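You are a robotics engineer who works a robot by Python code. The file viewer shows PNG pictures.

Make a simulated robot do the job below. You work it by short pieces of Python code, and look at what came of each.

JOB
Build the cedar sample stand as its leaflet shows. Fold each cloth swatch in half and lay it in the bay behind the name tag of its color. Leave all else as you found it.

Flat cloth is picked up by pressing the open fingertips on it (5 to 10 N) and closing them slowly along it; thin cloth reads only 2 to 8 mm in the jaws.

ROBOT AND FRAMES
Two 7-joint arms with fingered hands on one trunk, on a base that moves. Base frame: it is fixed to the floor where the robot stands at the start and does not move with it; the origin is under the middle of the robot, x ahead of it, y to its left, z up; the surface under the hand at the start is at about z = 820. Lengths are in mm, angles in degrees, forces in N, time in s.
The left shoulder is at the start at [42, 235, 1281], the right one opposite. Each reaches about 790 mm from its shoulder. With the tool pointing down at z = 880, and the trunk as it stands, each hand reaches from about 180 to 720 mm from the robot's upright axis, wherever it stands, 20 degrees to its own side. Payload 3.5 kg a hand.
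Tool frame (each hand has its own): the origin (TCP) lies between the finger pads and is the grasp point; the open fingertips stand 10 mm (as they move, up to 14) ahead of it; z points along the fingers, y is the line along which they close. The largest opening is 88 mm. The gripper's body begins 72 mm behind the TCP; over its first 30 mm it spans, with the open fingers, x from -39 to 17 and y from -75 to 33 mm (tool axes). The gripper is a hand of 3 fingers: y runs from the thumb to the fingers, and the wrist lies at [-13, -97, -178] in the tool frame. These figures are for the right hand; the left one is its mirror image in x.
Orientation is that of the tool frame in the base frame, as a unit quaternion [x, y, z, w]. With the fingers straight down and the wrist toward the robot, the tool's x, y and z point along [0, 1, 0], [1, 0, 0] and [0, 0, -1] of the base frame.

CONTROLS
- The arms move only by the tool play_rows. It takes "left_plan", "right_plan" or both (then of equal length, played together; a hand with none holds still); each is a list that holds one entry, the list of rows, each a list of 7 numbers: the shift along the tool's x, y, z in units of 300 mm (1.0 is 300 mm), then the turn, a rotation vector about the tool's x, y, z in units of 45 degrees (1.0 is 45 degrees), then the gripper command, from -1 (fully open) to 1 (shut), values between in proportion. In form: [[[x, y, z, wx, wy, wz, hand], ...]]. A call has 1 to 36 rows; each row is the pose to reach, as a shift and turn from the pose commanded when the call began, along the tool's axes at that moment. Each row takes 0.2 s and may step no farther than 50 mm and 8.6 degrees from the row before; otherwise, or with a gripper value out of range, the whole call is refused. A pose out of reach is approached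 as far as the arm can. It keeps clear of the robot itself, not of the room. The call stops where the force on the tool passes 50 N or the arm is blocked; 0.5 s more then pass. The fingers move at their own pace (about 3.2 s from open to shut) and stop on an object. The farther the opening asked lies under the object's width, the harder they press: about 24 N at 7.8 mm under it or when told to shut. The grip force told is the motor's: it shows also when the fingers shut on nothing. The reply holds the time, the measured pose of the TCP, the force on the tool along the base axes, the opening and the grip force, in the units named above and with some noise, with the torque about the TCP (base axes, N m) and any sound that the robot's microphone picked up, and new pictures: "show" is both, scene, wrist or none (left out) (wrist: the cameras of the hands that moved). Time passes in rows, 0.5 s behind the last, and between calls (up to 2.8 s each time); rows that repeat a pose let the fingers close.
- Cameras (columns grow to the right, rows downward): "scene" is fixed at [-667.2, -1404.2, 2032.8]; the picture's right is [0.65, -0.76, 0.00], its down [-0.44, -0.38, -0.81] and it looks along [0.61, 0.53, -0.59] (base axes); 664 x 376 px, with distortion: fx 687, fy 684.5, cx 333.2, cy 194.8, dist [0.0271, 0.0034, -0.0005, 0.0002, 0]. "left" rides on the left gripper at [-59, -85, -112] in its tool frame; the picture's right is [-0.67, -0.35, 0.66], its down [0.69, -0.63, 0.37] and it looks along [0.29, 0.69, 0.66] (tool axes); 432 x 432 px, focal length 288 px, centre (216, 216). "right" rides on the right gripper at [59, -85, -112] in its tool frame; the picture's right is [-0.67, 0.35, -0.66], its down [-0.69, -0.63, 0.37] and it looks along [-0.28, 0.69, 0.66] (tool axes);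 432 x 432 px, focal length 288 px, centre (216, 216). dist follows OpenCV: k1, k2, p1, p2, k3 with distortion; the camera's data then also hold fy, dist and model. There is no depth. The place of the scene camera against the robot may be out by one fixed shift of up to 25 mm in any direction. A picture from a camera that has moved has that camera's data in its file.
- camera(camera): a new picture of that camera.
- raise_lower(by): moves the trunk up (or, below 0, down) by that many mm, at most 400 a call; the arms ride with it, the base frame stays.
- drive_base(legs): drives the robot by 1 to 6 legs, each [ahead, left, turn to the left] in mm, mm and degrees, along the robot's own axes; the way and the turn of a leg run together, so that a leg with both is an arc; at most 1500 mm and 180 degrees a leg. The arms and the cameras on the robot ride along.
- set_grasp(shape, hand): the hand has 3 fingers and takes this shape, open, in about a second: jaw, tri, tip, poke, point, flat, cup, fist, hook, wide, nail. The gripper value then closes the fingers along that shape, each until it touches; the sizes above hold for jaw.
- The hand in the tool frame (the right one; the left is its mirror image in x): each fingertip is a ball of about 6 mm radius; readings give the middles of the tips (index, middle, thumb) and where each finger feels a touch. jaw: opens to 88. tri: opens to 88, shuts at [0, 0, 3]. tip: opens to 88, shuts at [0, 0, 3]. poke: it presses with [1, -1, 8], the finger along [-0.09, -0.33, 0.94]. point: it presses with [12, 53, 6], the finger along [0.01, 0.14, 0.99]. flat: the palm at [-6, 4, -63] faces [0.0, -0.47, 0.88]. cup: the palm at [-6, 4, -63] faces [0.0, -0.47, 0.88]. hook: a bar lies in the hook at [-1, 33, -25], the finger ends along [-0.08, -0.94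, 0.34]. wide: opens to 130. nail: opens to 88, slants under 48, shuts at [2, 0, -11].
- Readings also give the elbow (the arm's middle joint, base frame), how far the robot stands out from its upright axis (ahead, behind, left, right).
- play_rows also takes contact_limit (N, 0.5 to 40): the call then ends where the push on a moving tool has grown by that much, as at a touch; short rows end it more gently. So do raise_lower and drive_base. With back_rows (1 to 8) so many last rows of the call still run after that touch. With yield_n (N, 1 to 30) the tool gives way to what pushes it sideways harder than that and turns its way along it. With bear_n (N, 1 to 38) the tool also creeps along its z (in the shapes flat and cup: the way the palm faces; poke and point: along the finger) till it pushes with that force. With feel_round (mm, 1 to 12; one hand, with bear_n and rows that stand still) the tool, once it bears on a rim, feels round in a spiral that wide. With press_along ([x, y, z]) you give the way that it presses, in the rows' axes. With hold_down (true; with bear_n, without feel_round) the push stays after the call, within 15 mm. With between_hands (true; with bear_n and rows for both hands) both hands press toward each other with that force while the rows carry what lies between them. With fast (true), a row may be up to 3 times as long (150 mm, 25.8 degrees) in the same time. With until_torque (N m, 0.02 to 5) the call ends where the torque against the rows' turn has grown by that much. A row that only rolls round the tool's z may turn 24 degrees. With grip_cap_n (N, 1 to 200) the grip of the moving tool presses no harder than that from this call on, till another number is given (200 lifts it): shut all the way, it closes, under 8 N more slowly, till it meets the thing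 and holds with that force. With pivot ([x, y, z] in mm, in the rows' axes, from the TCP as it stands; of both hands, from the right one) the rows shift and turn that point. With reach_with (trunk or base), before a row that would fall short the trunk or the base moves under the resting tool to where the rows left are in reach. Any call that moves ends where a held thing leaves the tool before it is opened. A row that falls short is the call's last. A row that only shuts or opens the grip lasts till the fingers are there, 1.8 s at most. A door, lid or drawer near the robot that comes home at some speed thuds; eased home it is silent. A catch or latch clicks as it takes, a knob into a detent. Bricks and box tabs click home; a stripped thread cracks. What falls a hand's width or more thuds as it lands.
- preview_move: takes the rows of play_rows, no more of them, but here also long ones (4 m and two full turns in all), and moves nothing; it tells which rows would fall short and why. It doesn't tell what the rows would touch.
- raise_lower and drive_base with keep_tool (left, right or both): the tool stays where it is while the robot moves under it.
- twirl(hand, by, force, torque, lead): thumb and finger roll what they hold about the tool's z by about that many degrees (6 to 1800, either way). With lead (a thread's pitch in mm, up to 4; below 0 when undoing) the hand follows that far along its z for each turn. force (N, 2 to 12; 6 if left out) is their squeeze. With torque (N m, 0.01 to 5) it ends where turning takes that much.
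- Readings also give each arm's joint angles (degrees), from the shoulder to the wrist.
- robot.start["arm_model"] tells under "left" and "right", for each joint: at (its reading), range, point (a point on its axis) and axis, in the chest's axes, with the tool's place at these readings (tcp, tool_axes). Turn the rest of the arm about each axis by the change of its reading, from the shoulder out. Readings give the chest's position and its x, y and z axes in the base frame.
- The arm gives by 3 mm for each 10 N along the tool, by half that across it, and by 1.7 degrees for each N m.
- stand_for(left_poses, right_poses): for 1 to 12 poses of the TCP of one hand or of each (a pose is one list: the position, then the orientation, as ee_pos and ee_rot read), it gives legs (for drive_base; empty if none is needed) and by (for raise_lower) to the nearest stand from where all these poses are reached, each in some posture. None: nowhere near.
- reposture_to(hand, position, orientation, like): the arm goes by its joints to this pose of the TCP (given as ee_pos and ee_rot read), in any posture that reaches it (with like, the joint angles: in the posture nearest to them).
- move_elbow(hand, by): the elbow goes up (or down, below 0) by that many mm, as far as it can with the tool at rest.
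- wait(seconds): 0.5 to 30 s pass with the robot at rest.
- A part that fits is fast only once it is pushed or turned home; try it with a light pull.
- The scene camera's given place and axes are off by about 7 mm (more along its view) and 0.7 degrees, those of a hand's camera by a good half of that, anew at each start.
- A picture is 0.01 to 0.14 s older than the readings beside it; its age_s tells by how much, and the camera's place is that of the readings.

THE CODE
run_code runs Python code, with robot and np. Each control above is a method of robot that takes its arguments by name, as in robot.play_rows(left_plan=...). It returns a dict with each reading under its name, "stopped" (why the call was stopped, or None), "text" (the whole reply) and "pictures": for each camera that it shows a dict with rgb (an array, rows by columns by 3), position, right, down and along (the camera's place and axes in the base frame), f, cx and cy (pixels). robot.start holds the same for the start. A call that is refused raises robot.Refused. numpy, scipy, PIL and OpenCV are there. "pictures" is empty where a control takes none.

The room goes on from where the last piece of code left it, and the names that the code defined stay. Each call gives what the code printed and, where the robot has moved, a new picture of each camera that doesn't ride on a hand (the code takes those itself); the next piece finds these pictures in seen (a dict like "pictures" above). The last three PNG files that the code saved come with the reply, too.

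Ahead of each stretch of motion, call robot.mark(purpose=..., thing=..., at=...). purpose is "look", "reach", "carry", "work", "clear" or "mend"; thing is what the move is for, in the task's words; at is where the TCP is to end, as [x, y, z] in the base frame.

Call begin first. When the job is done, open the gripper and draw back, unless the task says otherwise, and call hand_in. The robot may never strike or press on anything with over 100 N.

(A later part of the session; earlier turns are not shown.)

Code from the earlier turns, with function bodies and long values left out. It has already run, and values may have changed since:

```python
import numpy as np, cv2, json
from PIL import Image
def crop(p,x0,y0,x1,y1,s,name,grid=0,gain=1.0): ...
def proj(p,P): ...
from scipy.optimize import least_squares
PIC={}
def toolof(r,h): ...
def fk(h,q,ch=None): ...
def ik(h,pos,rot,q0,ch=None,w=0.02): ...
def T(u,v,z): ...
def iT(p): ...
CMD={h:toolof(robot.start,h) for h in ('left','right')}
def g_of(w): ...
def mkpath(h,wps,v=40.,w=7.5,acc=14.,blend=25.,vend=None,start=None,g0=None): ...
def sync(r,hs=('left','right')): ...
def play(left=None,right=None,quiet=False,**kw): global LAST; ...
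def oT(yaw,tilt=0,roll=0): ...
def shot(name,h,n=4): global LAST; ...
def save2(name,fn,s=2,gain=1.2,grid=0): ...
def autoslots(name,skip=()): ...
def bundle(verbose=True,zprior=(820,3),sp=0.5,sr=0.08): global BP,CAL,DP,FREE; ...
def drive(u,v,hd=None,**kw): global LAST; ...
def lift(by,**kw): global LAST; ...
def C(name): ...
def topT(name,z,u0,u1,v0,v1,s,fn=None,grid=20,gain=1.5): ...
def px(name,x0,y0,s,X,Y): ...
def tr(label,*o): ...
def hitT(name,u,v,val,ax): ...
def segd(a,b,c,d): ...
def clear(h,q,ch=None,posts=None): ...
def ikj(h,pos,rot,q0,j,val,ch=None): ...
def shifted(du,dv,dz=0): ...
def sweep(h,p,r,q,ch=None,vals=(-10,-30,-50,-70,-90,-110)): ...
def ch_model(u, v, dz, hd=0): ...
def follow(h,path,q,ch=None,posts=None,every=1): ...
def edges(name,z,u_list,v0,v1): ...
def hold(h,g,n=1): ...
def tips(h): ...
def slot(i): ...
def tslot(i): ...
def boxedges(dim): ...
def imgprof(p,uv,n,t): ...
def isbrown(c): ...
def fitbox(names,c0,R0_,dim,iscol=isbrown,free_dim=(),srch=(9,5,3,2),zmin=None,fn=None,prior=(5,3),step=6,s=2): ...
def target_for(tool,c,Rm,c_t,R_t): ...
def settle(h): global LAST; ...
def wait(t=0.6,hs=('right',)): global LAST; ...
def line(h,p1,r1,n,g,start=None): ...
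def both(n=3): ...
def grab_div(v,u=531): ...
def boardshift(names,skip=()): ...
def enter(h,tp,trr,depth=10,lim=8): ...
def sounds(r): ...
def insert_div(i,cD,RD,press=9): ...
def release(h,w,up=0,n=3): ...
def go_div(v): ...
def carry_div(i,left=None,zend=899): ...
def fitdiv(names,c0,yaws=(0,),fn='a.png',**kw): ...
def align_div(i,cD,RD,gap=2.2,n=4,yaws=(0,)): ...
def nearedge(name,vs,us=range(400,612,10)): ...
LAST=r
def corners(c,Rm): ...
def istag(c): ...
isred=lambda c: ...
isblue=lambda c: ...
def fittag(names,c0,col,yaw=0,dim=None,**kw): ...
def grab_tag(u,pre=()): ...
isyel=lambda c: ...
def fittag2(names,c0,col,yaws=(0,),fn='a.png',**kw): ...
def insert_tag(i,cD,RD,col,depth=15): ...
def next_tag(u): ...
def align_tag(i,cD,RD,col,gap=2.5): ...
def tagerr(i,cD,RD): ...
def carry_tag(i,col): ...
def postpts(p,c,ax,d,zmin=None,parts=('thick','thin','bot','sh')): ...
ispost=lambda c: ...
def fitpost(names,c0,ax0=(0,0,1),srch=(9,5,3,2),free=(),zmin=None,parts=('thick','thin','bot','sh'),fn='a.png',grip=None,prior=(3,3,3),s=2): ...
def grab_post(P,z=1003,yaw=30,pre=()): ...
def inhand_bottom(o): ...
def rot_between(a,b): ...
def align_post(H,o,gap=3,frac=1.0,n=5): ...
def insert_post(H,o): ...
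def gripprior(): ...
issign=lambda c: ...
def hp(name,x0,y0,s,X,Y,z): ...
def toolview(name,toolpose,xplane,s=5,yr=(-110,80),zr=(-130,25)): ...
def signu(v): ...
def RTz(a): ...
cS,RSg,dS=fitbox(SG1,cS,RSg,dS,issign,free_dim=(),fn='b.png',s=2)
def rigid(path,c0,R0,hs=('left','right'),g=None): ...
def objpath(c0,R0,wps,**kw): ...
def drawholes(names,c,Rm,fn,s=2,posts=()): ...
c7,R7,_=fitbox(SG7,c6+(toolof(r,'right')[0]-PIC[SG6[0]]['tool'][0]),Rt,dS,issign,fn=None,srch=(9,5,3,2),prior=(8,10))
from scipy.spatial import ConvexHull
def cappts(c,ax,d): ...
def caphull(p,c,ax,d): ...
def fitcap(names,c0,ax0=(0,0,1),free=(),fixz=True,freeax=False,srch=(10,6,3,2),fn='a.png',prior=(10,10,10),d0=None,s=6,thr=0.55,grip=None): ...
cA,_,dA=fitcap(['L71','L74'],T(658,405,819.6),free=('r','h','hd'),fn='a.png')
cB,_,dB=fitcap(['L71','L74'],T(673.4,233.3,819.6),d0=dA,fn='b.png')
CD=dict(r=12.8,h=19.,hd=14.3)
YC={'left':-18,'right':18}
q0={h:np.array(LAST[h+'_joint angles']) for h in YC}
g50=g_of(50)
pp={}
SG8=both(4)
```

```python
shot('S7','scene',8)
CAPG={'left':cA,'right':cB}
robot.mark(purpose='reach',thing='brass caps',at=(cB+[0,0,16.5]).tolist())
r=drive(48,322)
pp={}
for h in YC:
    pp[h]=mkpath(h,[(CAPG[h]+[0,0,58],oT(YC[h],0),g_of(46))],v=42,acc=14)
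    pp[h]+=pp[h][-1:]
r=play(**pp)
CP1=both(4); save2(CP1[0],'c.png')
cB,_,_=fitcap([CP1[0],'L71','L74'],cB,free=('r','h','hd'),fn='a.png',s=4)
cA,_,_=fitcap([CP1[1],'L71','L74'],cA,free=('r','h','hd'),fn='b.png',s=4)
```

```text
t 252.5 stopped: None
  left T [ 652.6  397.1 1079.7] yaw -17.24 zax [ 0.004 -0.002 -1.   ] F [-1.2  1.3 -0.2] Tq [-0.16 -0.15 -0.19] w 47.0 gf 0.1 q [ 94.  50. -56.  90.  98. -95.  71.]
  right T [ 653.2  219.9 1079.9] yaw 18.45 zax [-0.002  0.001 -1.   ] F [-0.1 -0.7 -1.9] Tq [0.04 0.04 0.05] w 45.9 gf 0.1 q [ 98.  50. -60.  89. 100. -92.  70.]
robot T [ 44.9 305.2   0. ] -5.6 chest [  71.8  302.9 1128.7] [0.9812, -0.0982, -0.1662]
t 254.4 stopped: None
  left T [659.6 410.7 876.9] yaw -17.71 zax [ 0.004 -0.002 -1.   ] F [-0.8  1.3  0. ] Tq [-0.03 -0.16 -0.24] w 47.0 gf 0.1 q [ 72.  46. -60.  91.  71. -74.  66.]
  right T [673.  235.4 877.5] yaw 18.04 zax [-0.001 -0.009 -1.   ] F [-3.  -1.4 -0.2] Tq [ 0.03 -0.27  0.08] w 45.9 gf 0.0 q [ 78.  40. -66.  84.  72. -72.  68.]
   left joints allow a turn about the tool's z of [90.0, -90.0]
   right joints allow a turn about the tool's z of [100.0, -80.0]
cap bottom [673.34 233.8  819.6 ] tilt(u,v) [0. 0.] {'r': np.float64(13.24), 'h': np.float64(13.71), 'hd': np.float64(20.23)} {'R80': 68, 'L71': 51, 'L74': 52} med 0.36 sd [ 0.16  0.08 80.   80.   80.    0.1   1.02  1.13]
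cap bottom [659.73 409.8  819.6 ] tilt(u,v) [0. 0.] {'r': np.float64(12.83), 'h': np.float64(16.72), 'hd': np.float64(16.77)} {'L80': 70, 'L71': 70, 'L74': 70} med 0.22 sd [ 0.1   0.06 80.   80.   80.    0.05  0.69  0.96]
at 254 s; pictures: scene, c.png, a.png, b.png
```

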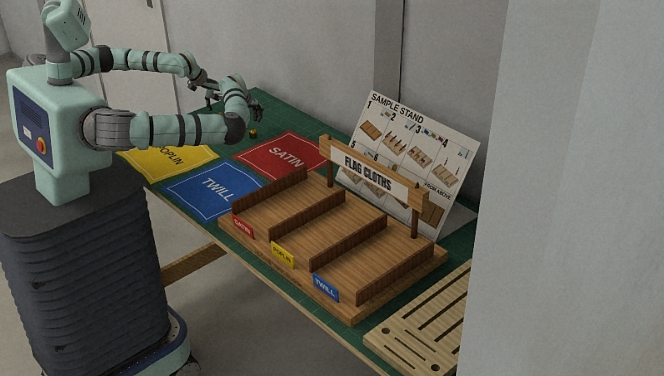

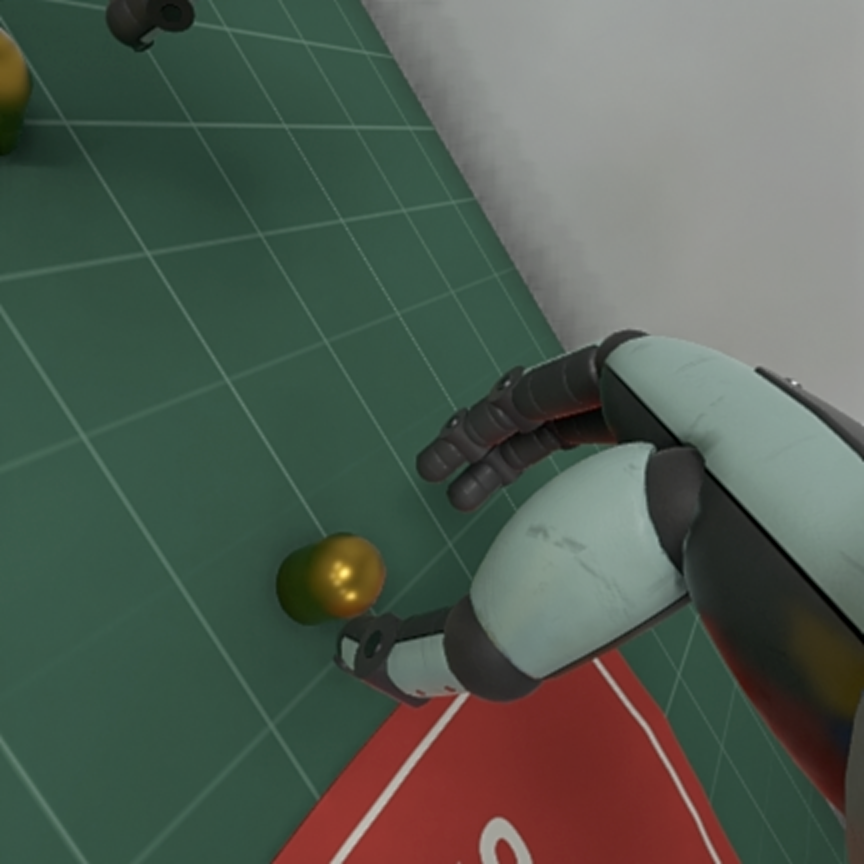

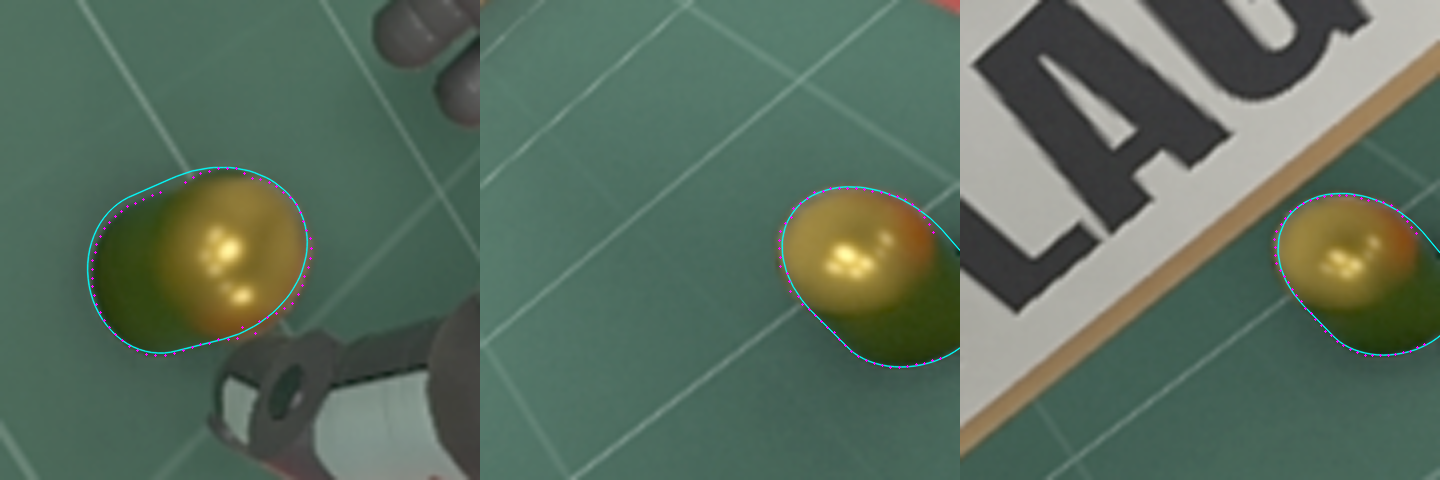

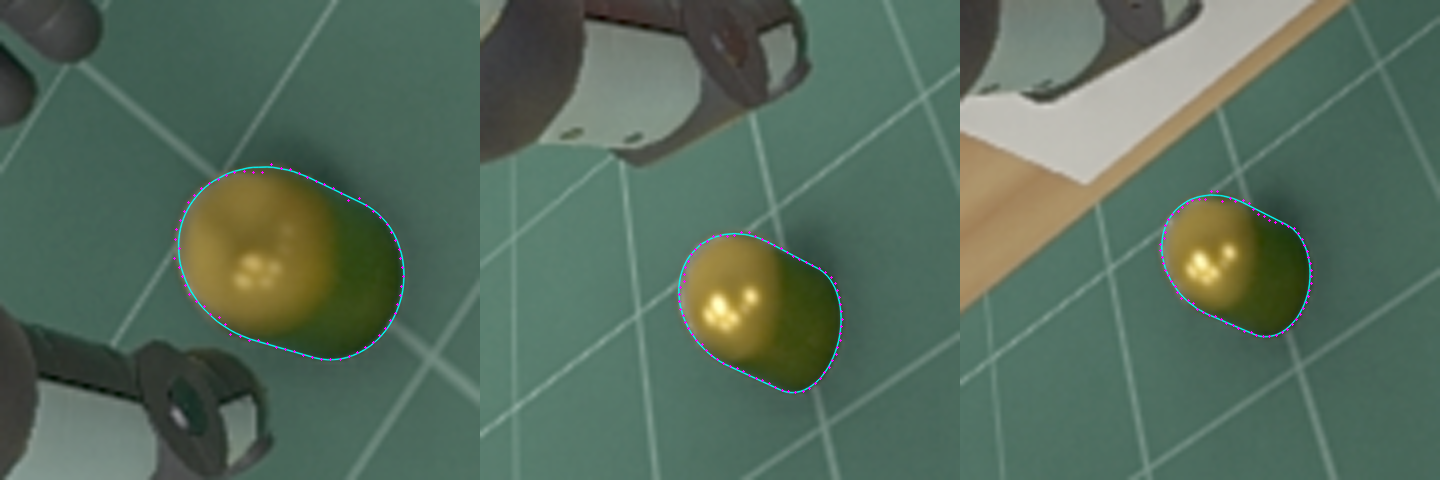

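```python
CAPG={'left':T(659.7,409.8,819.6),'right':T(673.0,233.3,819.6)}
sync(LAST)
pp={}
for h,sx in (('left',-1.3),('right',1.3)):
    Rr=oT(YC[h],0); G=CAPG[h]+[0,0,15.5]+Rr.apply([sx,0,0])
    pp[h]=mkpath(h,[(G+[0,0,22],Rr,g_of(42)),(G,Rr,g_of(40))],v=14,acc=7,blend=5)
r=play(**pp)
robot.mark(purpose='work',thing='brass caps',at=pp['right'][-1][0].tolist())
r=play(left=hold('left',1,4),right=hold('right',1,4),grip_cap_n=7)
tips('right'); tips('left')
CP2=both(3); save2(CP2[0],'a.png'); save2(CP2[1],'b.png')
```

```text
t 255.7 stopped: None
  left T [659.7 408.  835. ] yaw -18.22 zax [-0.005  0.003 -1.   ] F [0.6 1.9 1.5] Tq [ 0.05  0.18 -0.25] w 40.2 gf 0.1 q [ 69.  43. -62.  87.  66. -70.  64.]
  right T [673.2 234.2 835. ] yaw 18.04 zax [-0.004  0.005 -1.   ] F [-0.3  0.7 -0.3] Tq [-0.1   0.02  0.03] w 39.4 gf 0.1 q [ 74.  38. -66.  81.  66. -67.  66.]
   left joints allow a turn about the tool's z of [90.0, -110.0]
   right joints allow a turn about the tool's z of [100.0, -80.0]
t 258.0 stopped: None
  left T [659.6 408.3 835.4] yaw -18.22 zax [-0.005  0.003 -1.   ] F [0.5 1.9 1. ] Tq [ 0.08  0.12 -0.21] w 18.9 gf 4.3 q [ 69.  43. -62.  87.  66. -70.  64.]
  right T [673.2 234.2 835. ] yaw 18.04 zax [-0.004  0.005 -1.   ] F [-0.5  0.3 -0.7] Tq [-0.13 -0.    0.11] w 18.9 gf 5.6 q [ 74.  38. -66.  81.  66. -67.  66.]
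   left_mean force [0.82, 1.69, 1.36]
   left_touch [[-2.4, 11.2, 2.6], [7.3, 11.4, 4.3], [0.1, -13.1, 2.0]]
   right_mean force [-0.17, 0.64, -0.37]
   right_touch [[4.2, 11.4, 2.9], [-6.1, 10.4, 2.5], [-0.6, -12.9, 1.0]]
   left joints allow a turn about the tool's z of [90.0, -110.0]
   right joints allow a turn about the tool's z of [100.0, -80.0]
right tips [[6.2, 14.3, 2.6], [-9.2, 14.4, 2.5], [0.2, -18.5, 1.8]] [('left_touch', [[-2.4, 11.2, 2.6], [7.3, 11.4, 4.3], [0.1, -13.1, 2.0]]), ('right_touch', [[4.2, 11.4, 2.9], [-6.1, 10.4, 2.5], [-0.6, -12.9, 1.0]])]
left tips [[-5.2, 13.9, 2.7], [8.7, 14.8, 3.6], [-0.2, -18.2, 2.0]] [('left_touch', [[-2.4, 11.2, 2.6], [7.3, 11.4, 4.3], [0.1, -13.1, 2.0]]), ('right_touch', [[4.2, 11.4, 2.9], [-6.1, 10.4, 2.5], [-0.6, -12.9, 1.0]])]
at 258 s; pictures: scene, a.png, b.png
```

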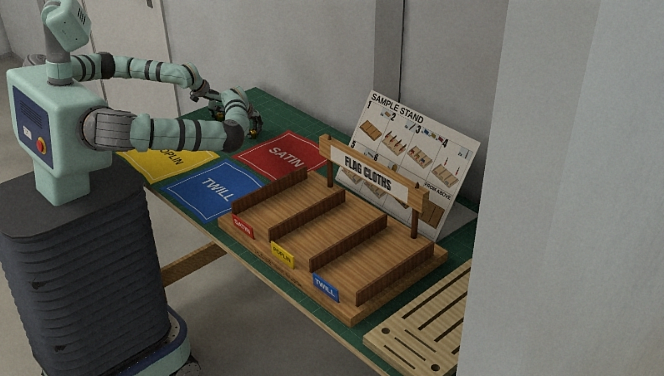

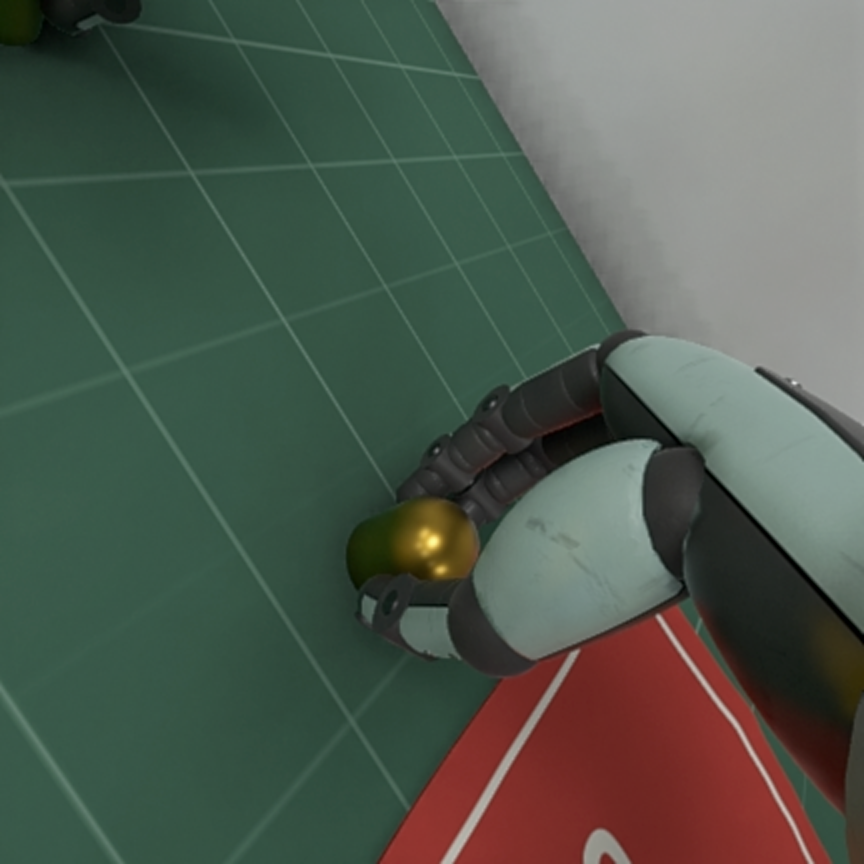

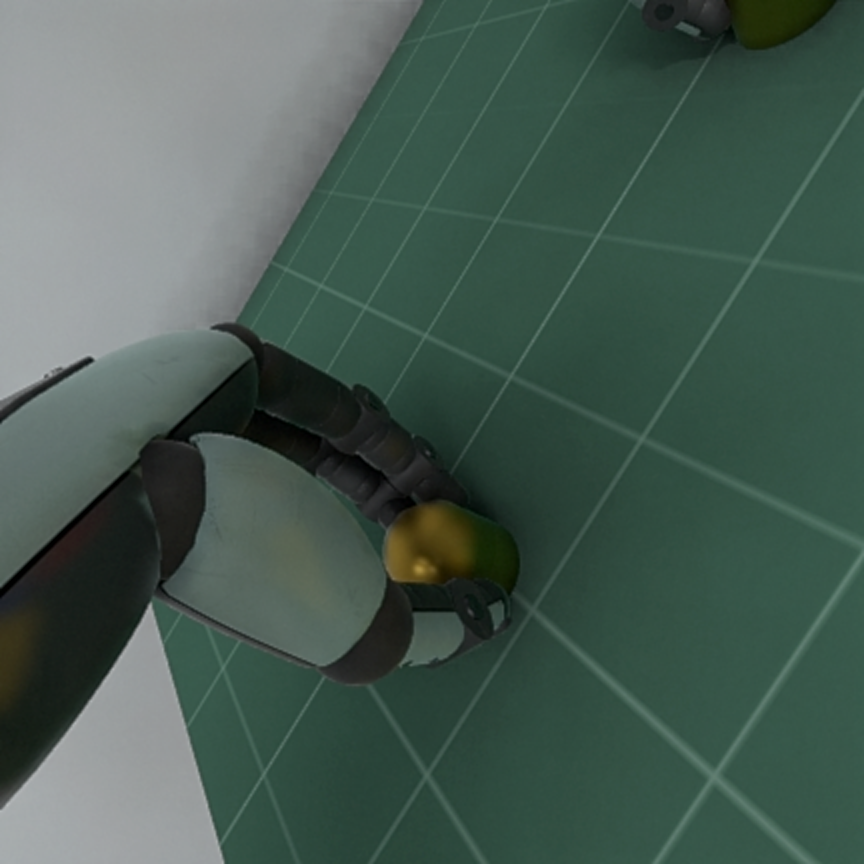

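```python
CD=dict(r=12.8,h=18.,hd=15.4)
INH={}
for h,n,fn in (('right',CP2[0],'a.png'),('left',CP2[1],'b.png')):
    c,ax,_=fitcap([n],CAPG[h],fn=None,srch=(5,3,2),s=5)
    p,rr=toolof(LAST,h); INH[h]=(rr.inv().apply(c-p),rr.inv().apply(ax)); print(h,INH[h])
sync(LAST)
x,y,hd=LAST['robot x, y, heading']; rb=iT([x,y,0])
pp={}
for h,sg in (('left',1),('right',-1)):
    p0,r0=CMD[h]
    pp[h]=mkpath(h,[(p0+[0,0,30],r0,1),(T(622,rb[1]+sg*168.4,1085),oT(YC[h],0),1)],v=36,acc=9,blend=20)
robot.mark(purpose='carry',thing='brass caps',at=T(634,-538,1060).tolist())
r=play(**pp)
CP3=both(3)
for h,n,fn in (('right',CP3[0],'a.png'),('left',CP3[1],'b.png')):
    p,rr=toolof(LAST,h)
    c,ax,_=fitcap([n],p+rr.apply(INH[h][0]),rr.apply(INH[h][1]),fixz=False,freeax=True,prior=(1,1,1),fn=fn,srch=(5,3,2),s=5)
    print(h,rr.inv().apply(c-p),rr.inv().apply(ax))
```

```text
cap bottom [671.42 232.21 819.6 ] tilt(u,v) [0. 0.] {'r': 12.8, 'h': 18.0, 'hd': 15.4} {'R81': 49} med 0.17 sd [ 0.09  0.07 80.   80.   80.  ]
right (array([-1.4, -2.3, 15.4]), array([ 0., -0., -1.]))
cap bottom [659.43 410.28 819.6 ] tilt(u,v) [0. 0.] {'r': 12.8, 'h': 18.0, 'hd': 15.4} {'L81': 42} med 0.16 sd [ 0.1   0.07 80.   80.   80.  ]
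left (array([ 1.8, -0.7, 15.8]), array([ 0., -0., -1.]))
t 261.3 stopped: None
  left T [ 621.1  474.1 1085. ] yaw -18.22 zax [ 0.  0. -1.] F [ 0.4  1.7 -3.3] Tq [-0.32 -0.01 -0.37] w 18.6 gf 7.0 q [ 89.  64. -52. 101. 104. -93.  66.]
  right T [ 620.4  137.2 1084.4] yaw 17.95 zax [-0.001  0.006 -1.   ] F [-0.2  1.8 -0.2] Tq [-0.35  0.12 -0.03] w 17.8 gf 6.9 q [ 92.  66. -57. 101. 104. -90.  66.]
   left_touch [[-2.8, 11.4, 2.9], [6.4, 10.2, 3.2], [0.0, -12.8, 1.9]]
   right_touch [[3.4, 11.7, 3.6], [-7.0, 10.1, 2.3], [0.2, -12.7, 1.4]]
   left joints allow a turn about the tool's z of [90.0, -110.0]
   right joints allow a turn about the tool's z of [110.0, -90.0]
cap bottom [ 618.87  134.89 1069.07] tilt(u,v) [-2.3  1.4] {'r': 12.8, 'h': 18.0, 'hd': 15.4} {'R82': 45} med 0.2 sd [0.44 0.17 0.75 2.69 1.31]
right [-1.8 -2.2 15.3] [ 0. -0. -1.]
cap bottom [ 621.64  476.17 1069.02] tilt(u,v) [-2.5 -0.6] {'r': 12.8, 'h': 18.0, 'hd': 15.4} {'L82': 45} med 0.16 sd [0.45 0.12 0.78 2.74 0.98]
left [ 2.1 -0.2 16. ] [-0. -0. -1.]
at 261 s; pictures: scene, a.png, b.png
```

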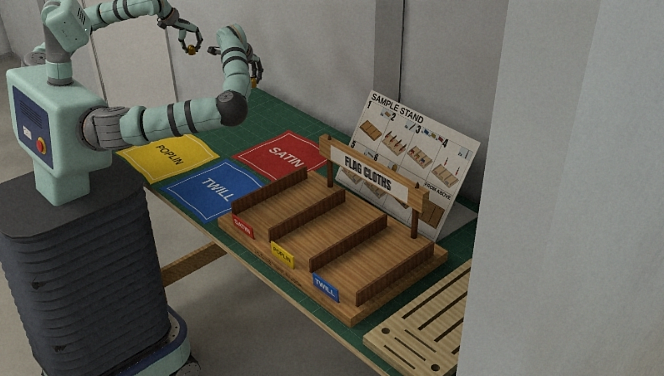

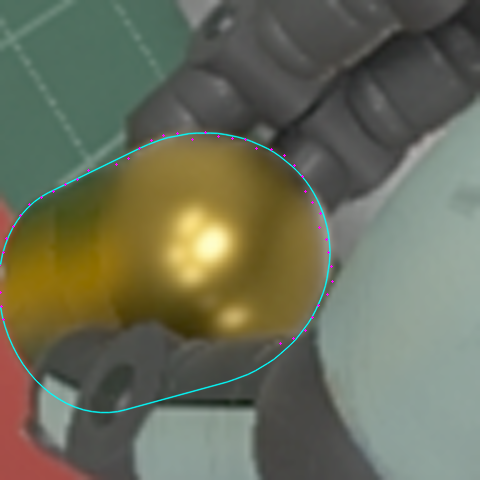

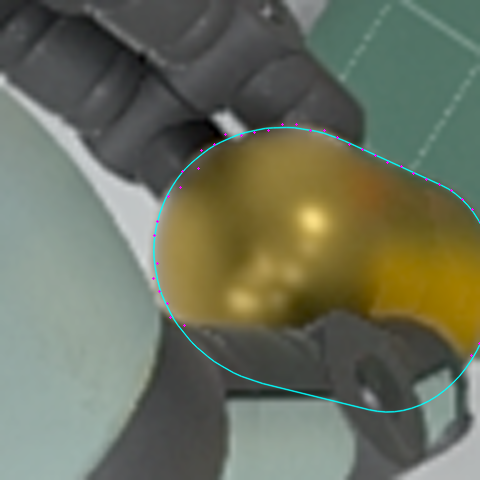

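```python
shot('S8','scene',16)
robot.mark(purpose='carry',thing='brass caps',at=T(634,-538,1060).tolist())
r=drive(50,-375)
CP4=both(4); save2(CP4[0],'a.png'); save2(CP4[1],'b.png')
```

```text
t 265.6 stopped: None
  left T [ 626.8 -227.3 1084.9] yaw -18.22 zax [ 0.002  0.001 -1.   ] F [ 0.3  0.9 -0.5] Tq [ 0.08  0.03 -0.13] w 18.1 gf 6.9 q [ 89.  64. -52. 101. 104. -93.  66.]
  right T [ 625.9 -564.2 1084.5] yaw 17.95 zax [ 0.006  0.001 -1.   ] F [-0.5 -0.6 -1.2] Tq [-0.03  0.13  0.08] w 17.8 gf 7.1 q [ 92.  66. -57. 102. 104. -90.  67.]
   left_touch [[-3.0, 10.3, 3.9], [7.0, 11.3, 2.8], [-0.7, -12.8, 2.4]]
   right_touch [[3.5, 10.7, 4.3], [-7.3, 9.8, 2.8], [0.4, -12.4, 2.3]]
robot T [  53.9 -392.7    0. ] -5.6 chest [  77.5 -397.2 1128.9] [0.9812, -0.0986, -0.1662]
at 266 s; pictures: scene, a.png, b.png
```

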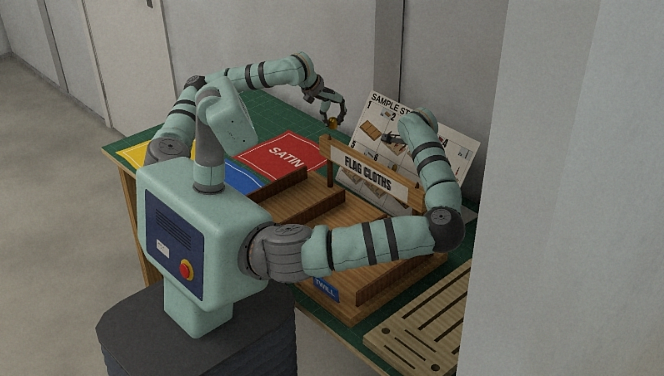

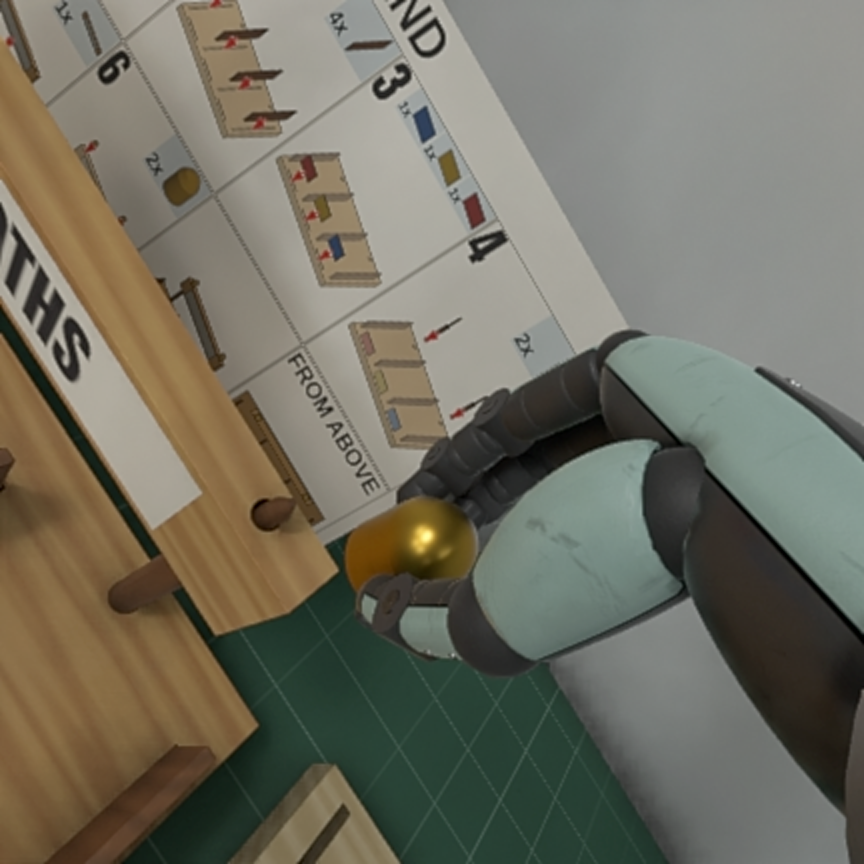

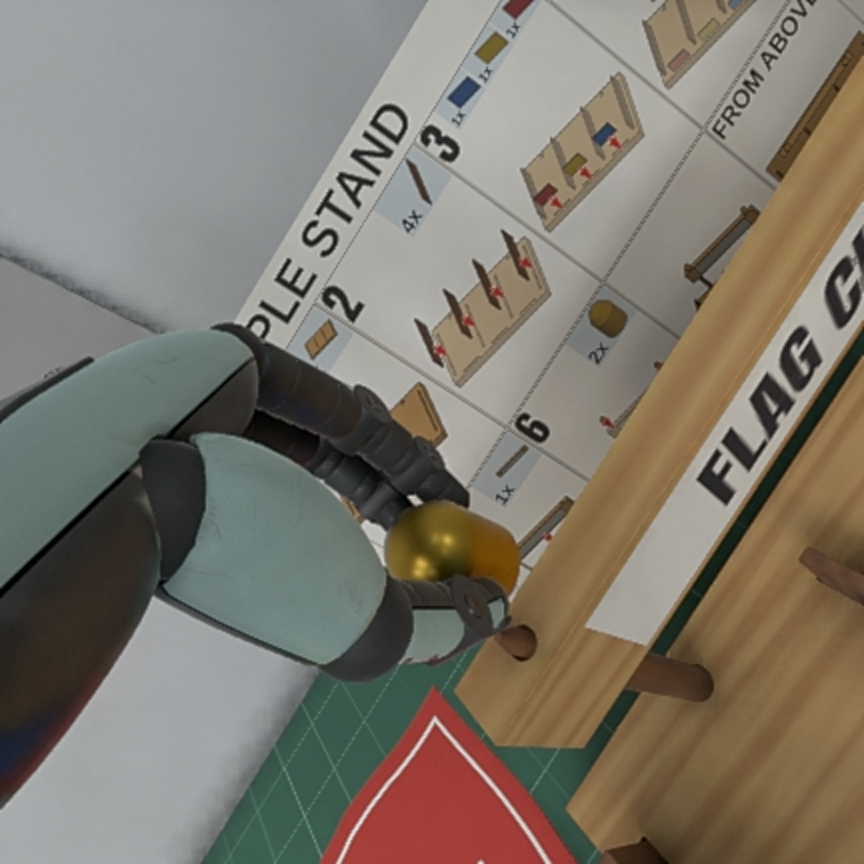

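```python
c8,R8,_=fitbox(CP4+SG8,c7,R7,dS,issign,fn=None,srch=(6,4,3,2),prior=(3,3))
for sy in(-168,168): print('hole top',iT(c8+R8.apply([0,sy,30])))
def tipview(n,c,s=10,hw=24):
    p=C(n); m=proj(p,c+[0,0,6]); x0,y0=np.clip(np.round(m-hw).astype(int),0,432-2*hw)
    a=np.ascontiguousarray(cv2.resize((255*(p['rgb'][y0:y0+2*hw,x0:x0+2*hw]/255.)**(1/1.7)).astype(np.uint8),None,fx=s,fy=s,interpolation=cv2.INTER_CUBIC))
    th=np.linspace(0,2*np.pi,37)
    for r_,z in ((4.5,0),(4.5,9),(1.5,16)):
        X=c+np.stack([r_*np.cos(th),r_*np.sin(th),np.full(37,z)],1)
        cv2.polylines(a,[np.round(((proj(p,X)-[x0,y0]+.5)*s-.5)*8).astype(np.int32)],True,(0,255,255),1,cv2.LINE_AA,3)
    return a
tR=T(633.3,-538.3,1015); tL=T(634.6,-201.7,1015)
Image.fromarray(np.hstack([tipview(CP4[0],tR),tipview(SG8[0],tR),tipview(CP4[1],tL),tipview(SG8[1],tL)])).save('a.png')
```

```text
box c [ 634.07 -369.78  986.33] rot(T) [-0.32 -0.22 -0.58] dim [ 25.7  401.66  59.8 ] n {'R83': 102, 'L83': 120, 'R79': 90, 'L79': 77} med 0.29 sd [0.1  0.12 0.22 0.1  0.07 0.05]
hole top [ 632.2 -537.6 1017.3]
hole top [ 635.7 -201.6 1015.4]
at 266 s; pictures: a.png
```

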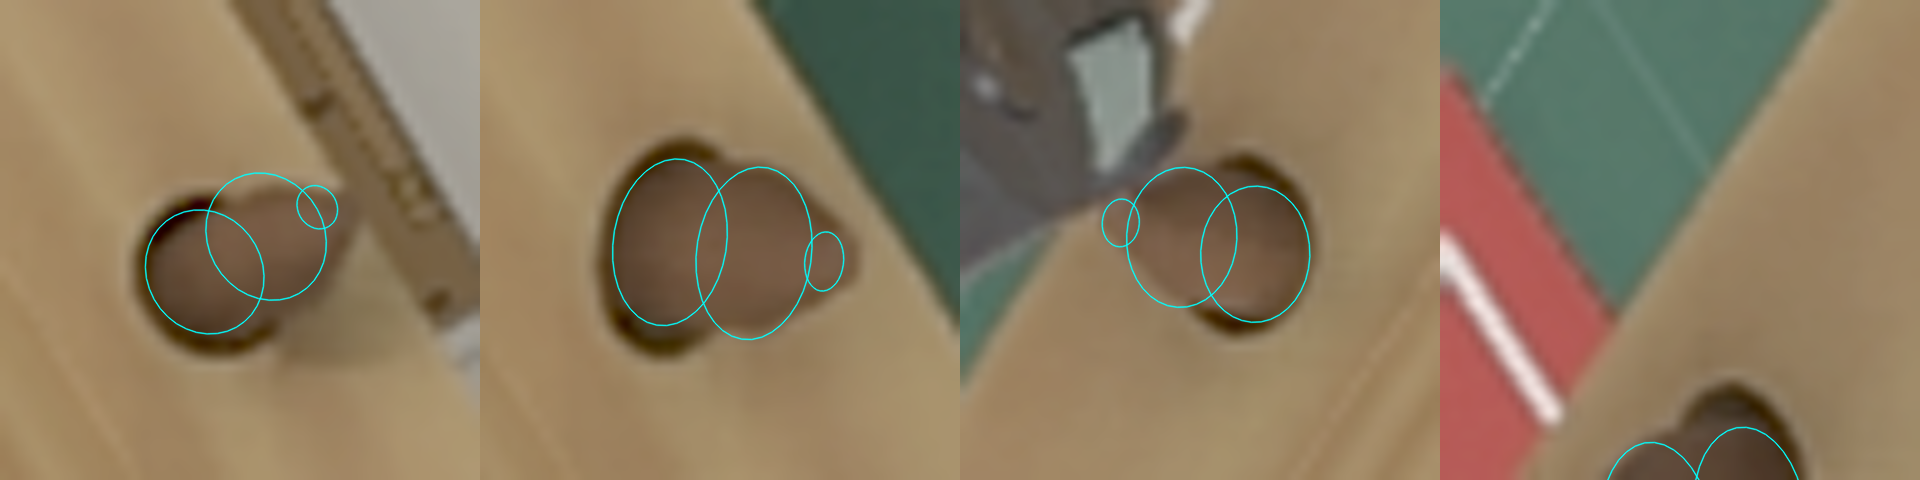

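```python
TIP={'right':T(633.0,-538.9,1015.3),'left':T(635.0,-201.5,1015.3)}
INH={'right':np.array([-1.5,-2.0,15.4]),'left':np.array([1.9,-0.6,15.8])}
sync(LAST)
pp={}
for h in TIP:
    Rr=oT(YC[h],0); G=TIP[h]+[0,0,21]-Rr.apply(INH[h])
    pp[h]=mkpath(h,[(G+[0,0,10],Rr,1),(G,Rr,1)],v=14,acc=6,blend=8); pp[h]+=pp[h][-1:]
r=play(**pp)
CP5=both(4)
ims=[]
for h,n in zip(('right','left'),CP5):
    p,rr=toolof(LAST,h)
    c,ax,_=fitcap([n],p+rr.apply(INH[h]),fixz=False,freeax=True,prior=(1,1,.5),fn='t.png',srch=(4,3,2),s=4); ims.append(np.array(Image.open('t.png')))
    print(h,'off',iT(c-TIP[h])); ims.append(tipview(n,TIP[h]))
Image.fromarray(np.hstack(ims)).save('a.png')
```

```text
t 267.1 stopped: None
  left T [ 634.9 -202.4 1052.2] yaw -18.22 zax [ 0.  0. -1.] F [ 0.5  1.6 -0.5] Tq [-0.04  0.07 -0.24] w 17.8 gf 7.0 q [ 83.  66. -51. 101. 100. -88.  61.]
  right T [ 634.4 -535.9 1051.9] yaw 17.95 zax [ 0.003  0.001 -1.   ] F [-1.  -2.5  0.1] Tq [0.11 0.04 0.13] w 17.8 gf 6.9 q [ 90.  61. -59. 101.  98. -88.  69.]
   left_touch [[-3.4, 10.5, 3.3], [6.5, 11.3, 3.5], [-0.2, -12.6, 1.8]]
   right_touch [[3.0, 11.3, 3.9], [-6.8, 10.3, 2.4], [0.0, -12.8, 2.2]]
   left joints allow a turn about the tool's z of [100.0, -110.0]
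   right joints allow a turn about the tool's z of [110.0, -100.0]
cap bottom [ 632.59 -538.27 1036.64] tilt(u,v) [-1.9  1.5] {'r': 12.8, 'h': 18.0, 'hd': 15.4} {'R84': 49} med 0.17 sd [0.29 0.13 0.49 1.95 1.07]
right off [-0.4  0.6 21.3]
cap bottom [ 634.79 -200.25 1036.48] tilt(u,v) [-2. -2.] {'r': 12.8, 'h': 18.0, 'hd': 15.4} {'L84': 48} med 0.14 sd [0.3  0.12 0.47 2.06 0.84]
left off [-0.2  1.3 21.2]
at 267 s; pictures: scene, t.png, a.png
```

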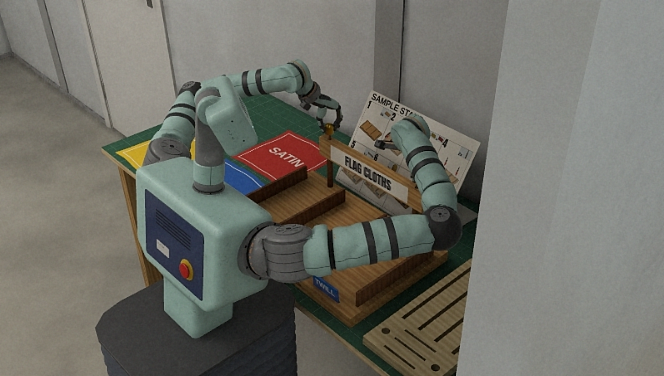

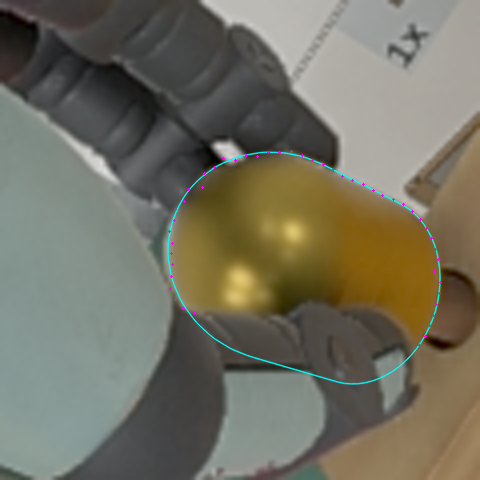

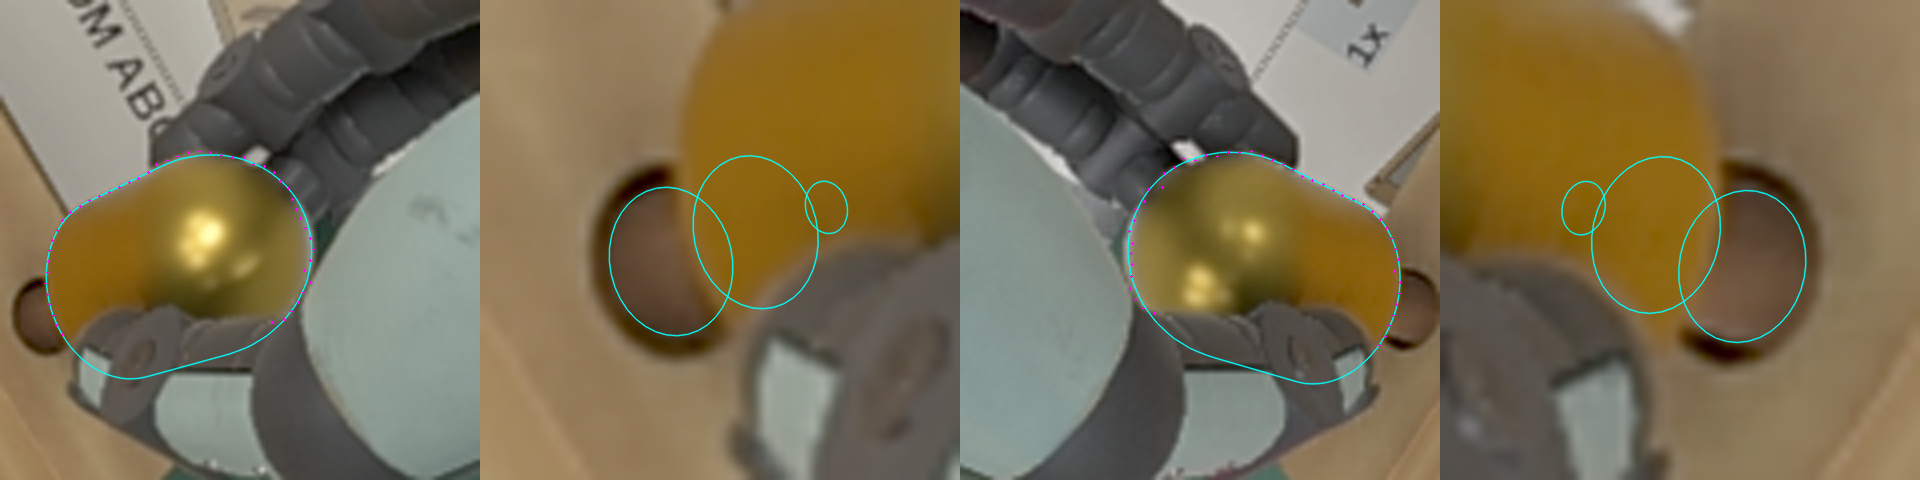

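```python
cor={'right':T(0.3,-0.4,0),'left':T(0.2,-0.9,0)}
pp={h:[(CMD[h][0]+cor[h]-[0,0,d],CMD[h][1],1) for d in (3,7,11,15,18,21,23)] for h in TIP}
robot.mark(purpose='work',thing='brass caps',at=pp['right'][-1][0].tolist())
r=play(**pp,contact_limit=6)
CP6=both(4)
ims=[]
for h,n in zip(('right','left'),CP6):
    p,rr=toolof(LAST,h)
    c,ax,_=fitcap([n],p+rr.apply(INH[h]),fixz=False,freeax=True,prior=(1,1,1),fn='t.png',srch=(6,4,3,2),s=3); ims.append(np.array(Image.open('t.png')))
    print(h,'off',iT(c-TIP[h]))
Image.fromarray(np.hstack(ims)).save('a.png')
```

```text
t 268.9 stopped: None
  left T [ 634.4 -203.7 1030.8] yaw -18.22 zax [ 0.001 -0.002 -1.   ] F [0.2 1.6 2.4] Tq [-0.02 -0.08 -0.22] w 17.8 gf 7.0 q [ 80.  66. -51. 102.  97. -86.  61.]
  right T [ 633.8 -536.3 1030.5] yaw 17.95 zax [ 0.003  0.001 -1.   ] F [ 1.2 -1.6  2.5] Tq [0.27 0.16 0.04] w 17.8 gf 7.1 q [ 88.  61. -59. 102.  94. -85.  69.]
   left_touch [[-2.5, 11.1, 3.7], [7.1, 11.4, 3.1], [-0.2, -12.9, 2.5]]
   right_touch [[2.5, 10.9, 4.2], [-7.0, 9.6, 3.3], [-0.6, -12.9, 2.4]]
   left joints allow a turn about the tool's z of [100.0, -120.0]
   right joints allow a turn about the tool's z of [110.0, -110.0]
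cap bottom [ 632.13 -538.62 1016.27] tilt(u,v) [-4.5  2.3] {'r': 12.8, 'h': 18.0, 'hd': 15.4} {'R85': 49} med 0.33 sd [0.65 0.24 1.12 3.12 1.79]
right off [-0.9  0.3  1. ]
cap bottom [ 635.14 -201.41 1015.17] tilt(u,v) [-0.7 -1.5] {'r': 12.8, 'h': 18.0, 'hd': 15.4} {'L85': 48} med 0.16 sd [0.41 0.14 0.7  2.66 0.93]
left off [ 0.1  0.1 -0.1]
at 269 s; pictures: scene, t.png, a.png
```

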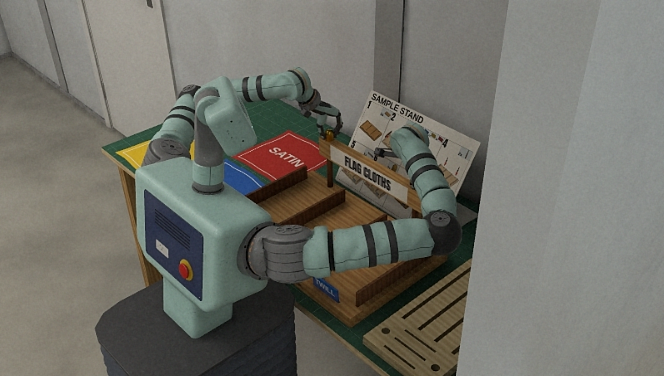

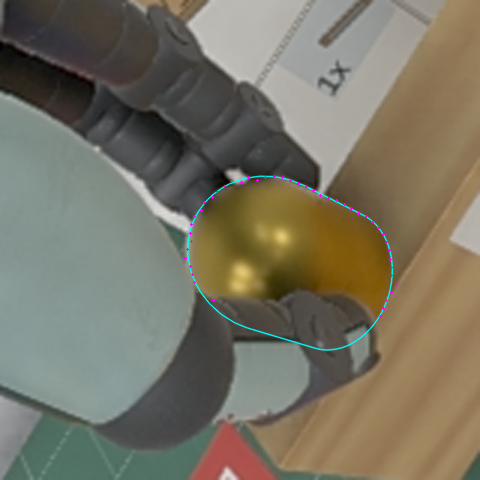

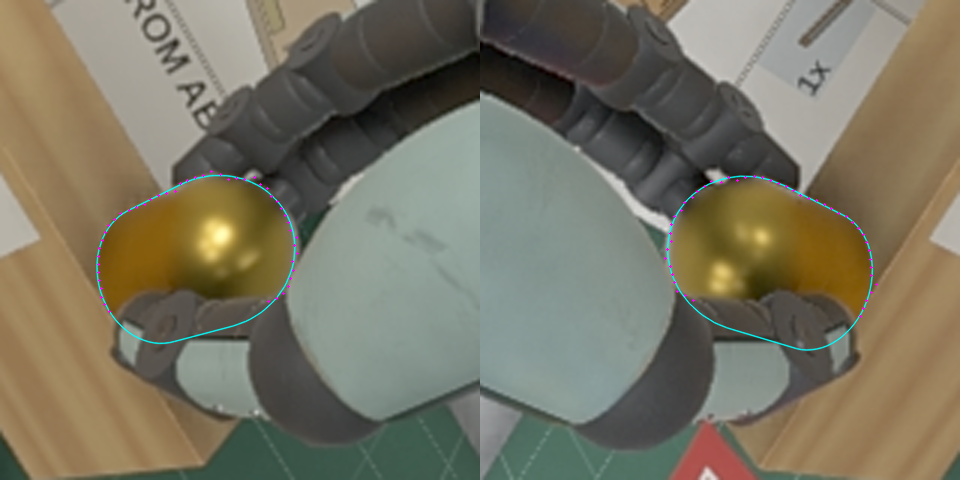

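```python
topT('S8',821,230,860,-140,520,1.6,'a.png',50,1.5)
crop(PIC['S8'],100,110,340,240,6,'b.png',20,1.4)
```

```text
at 269 s; pictures: a.png, b.png
```

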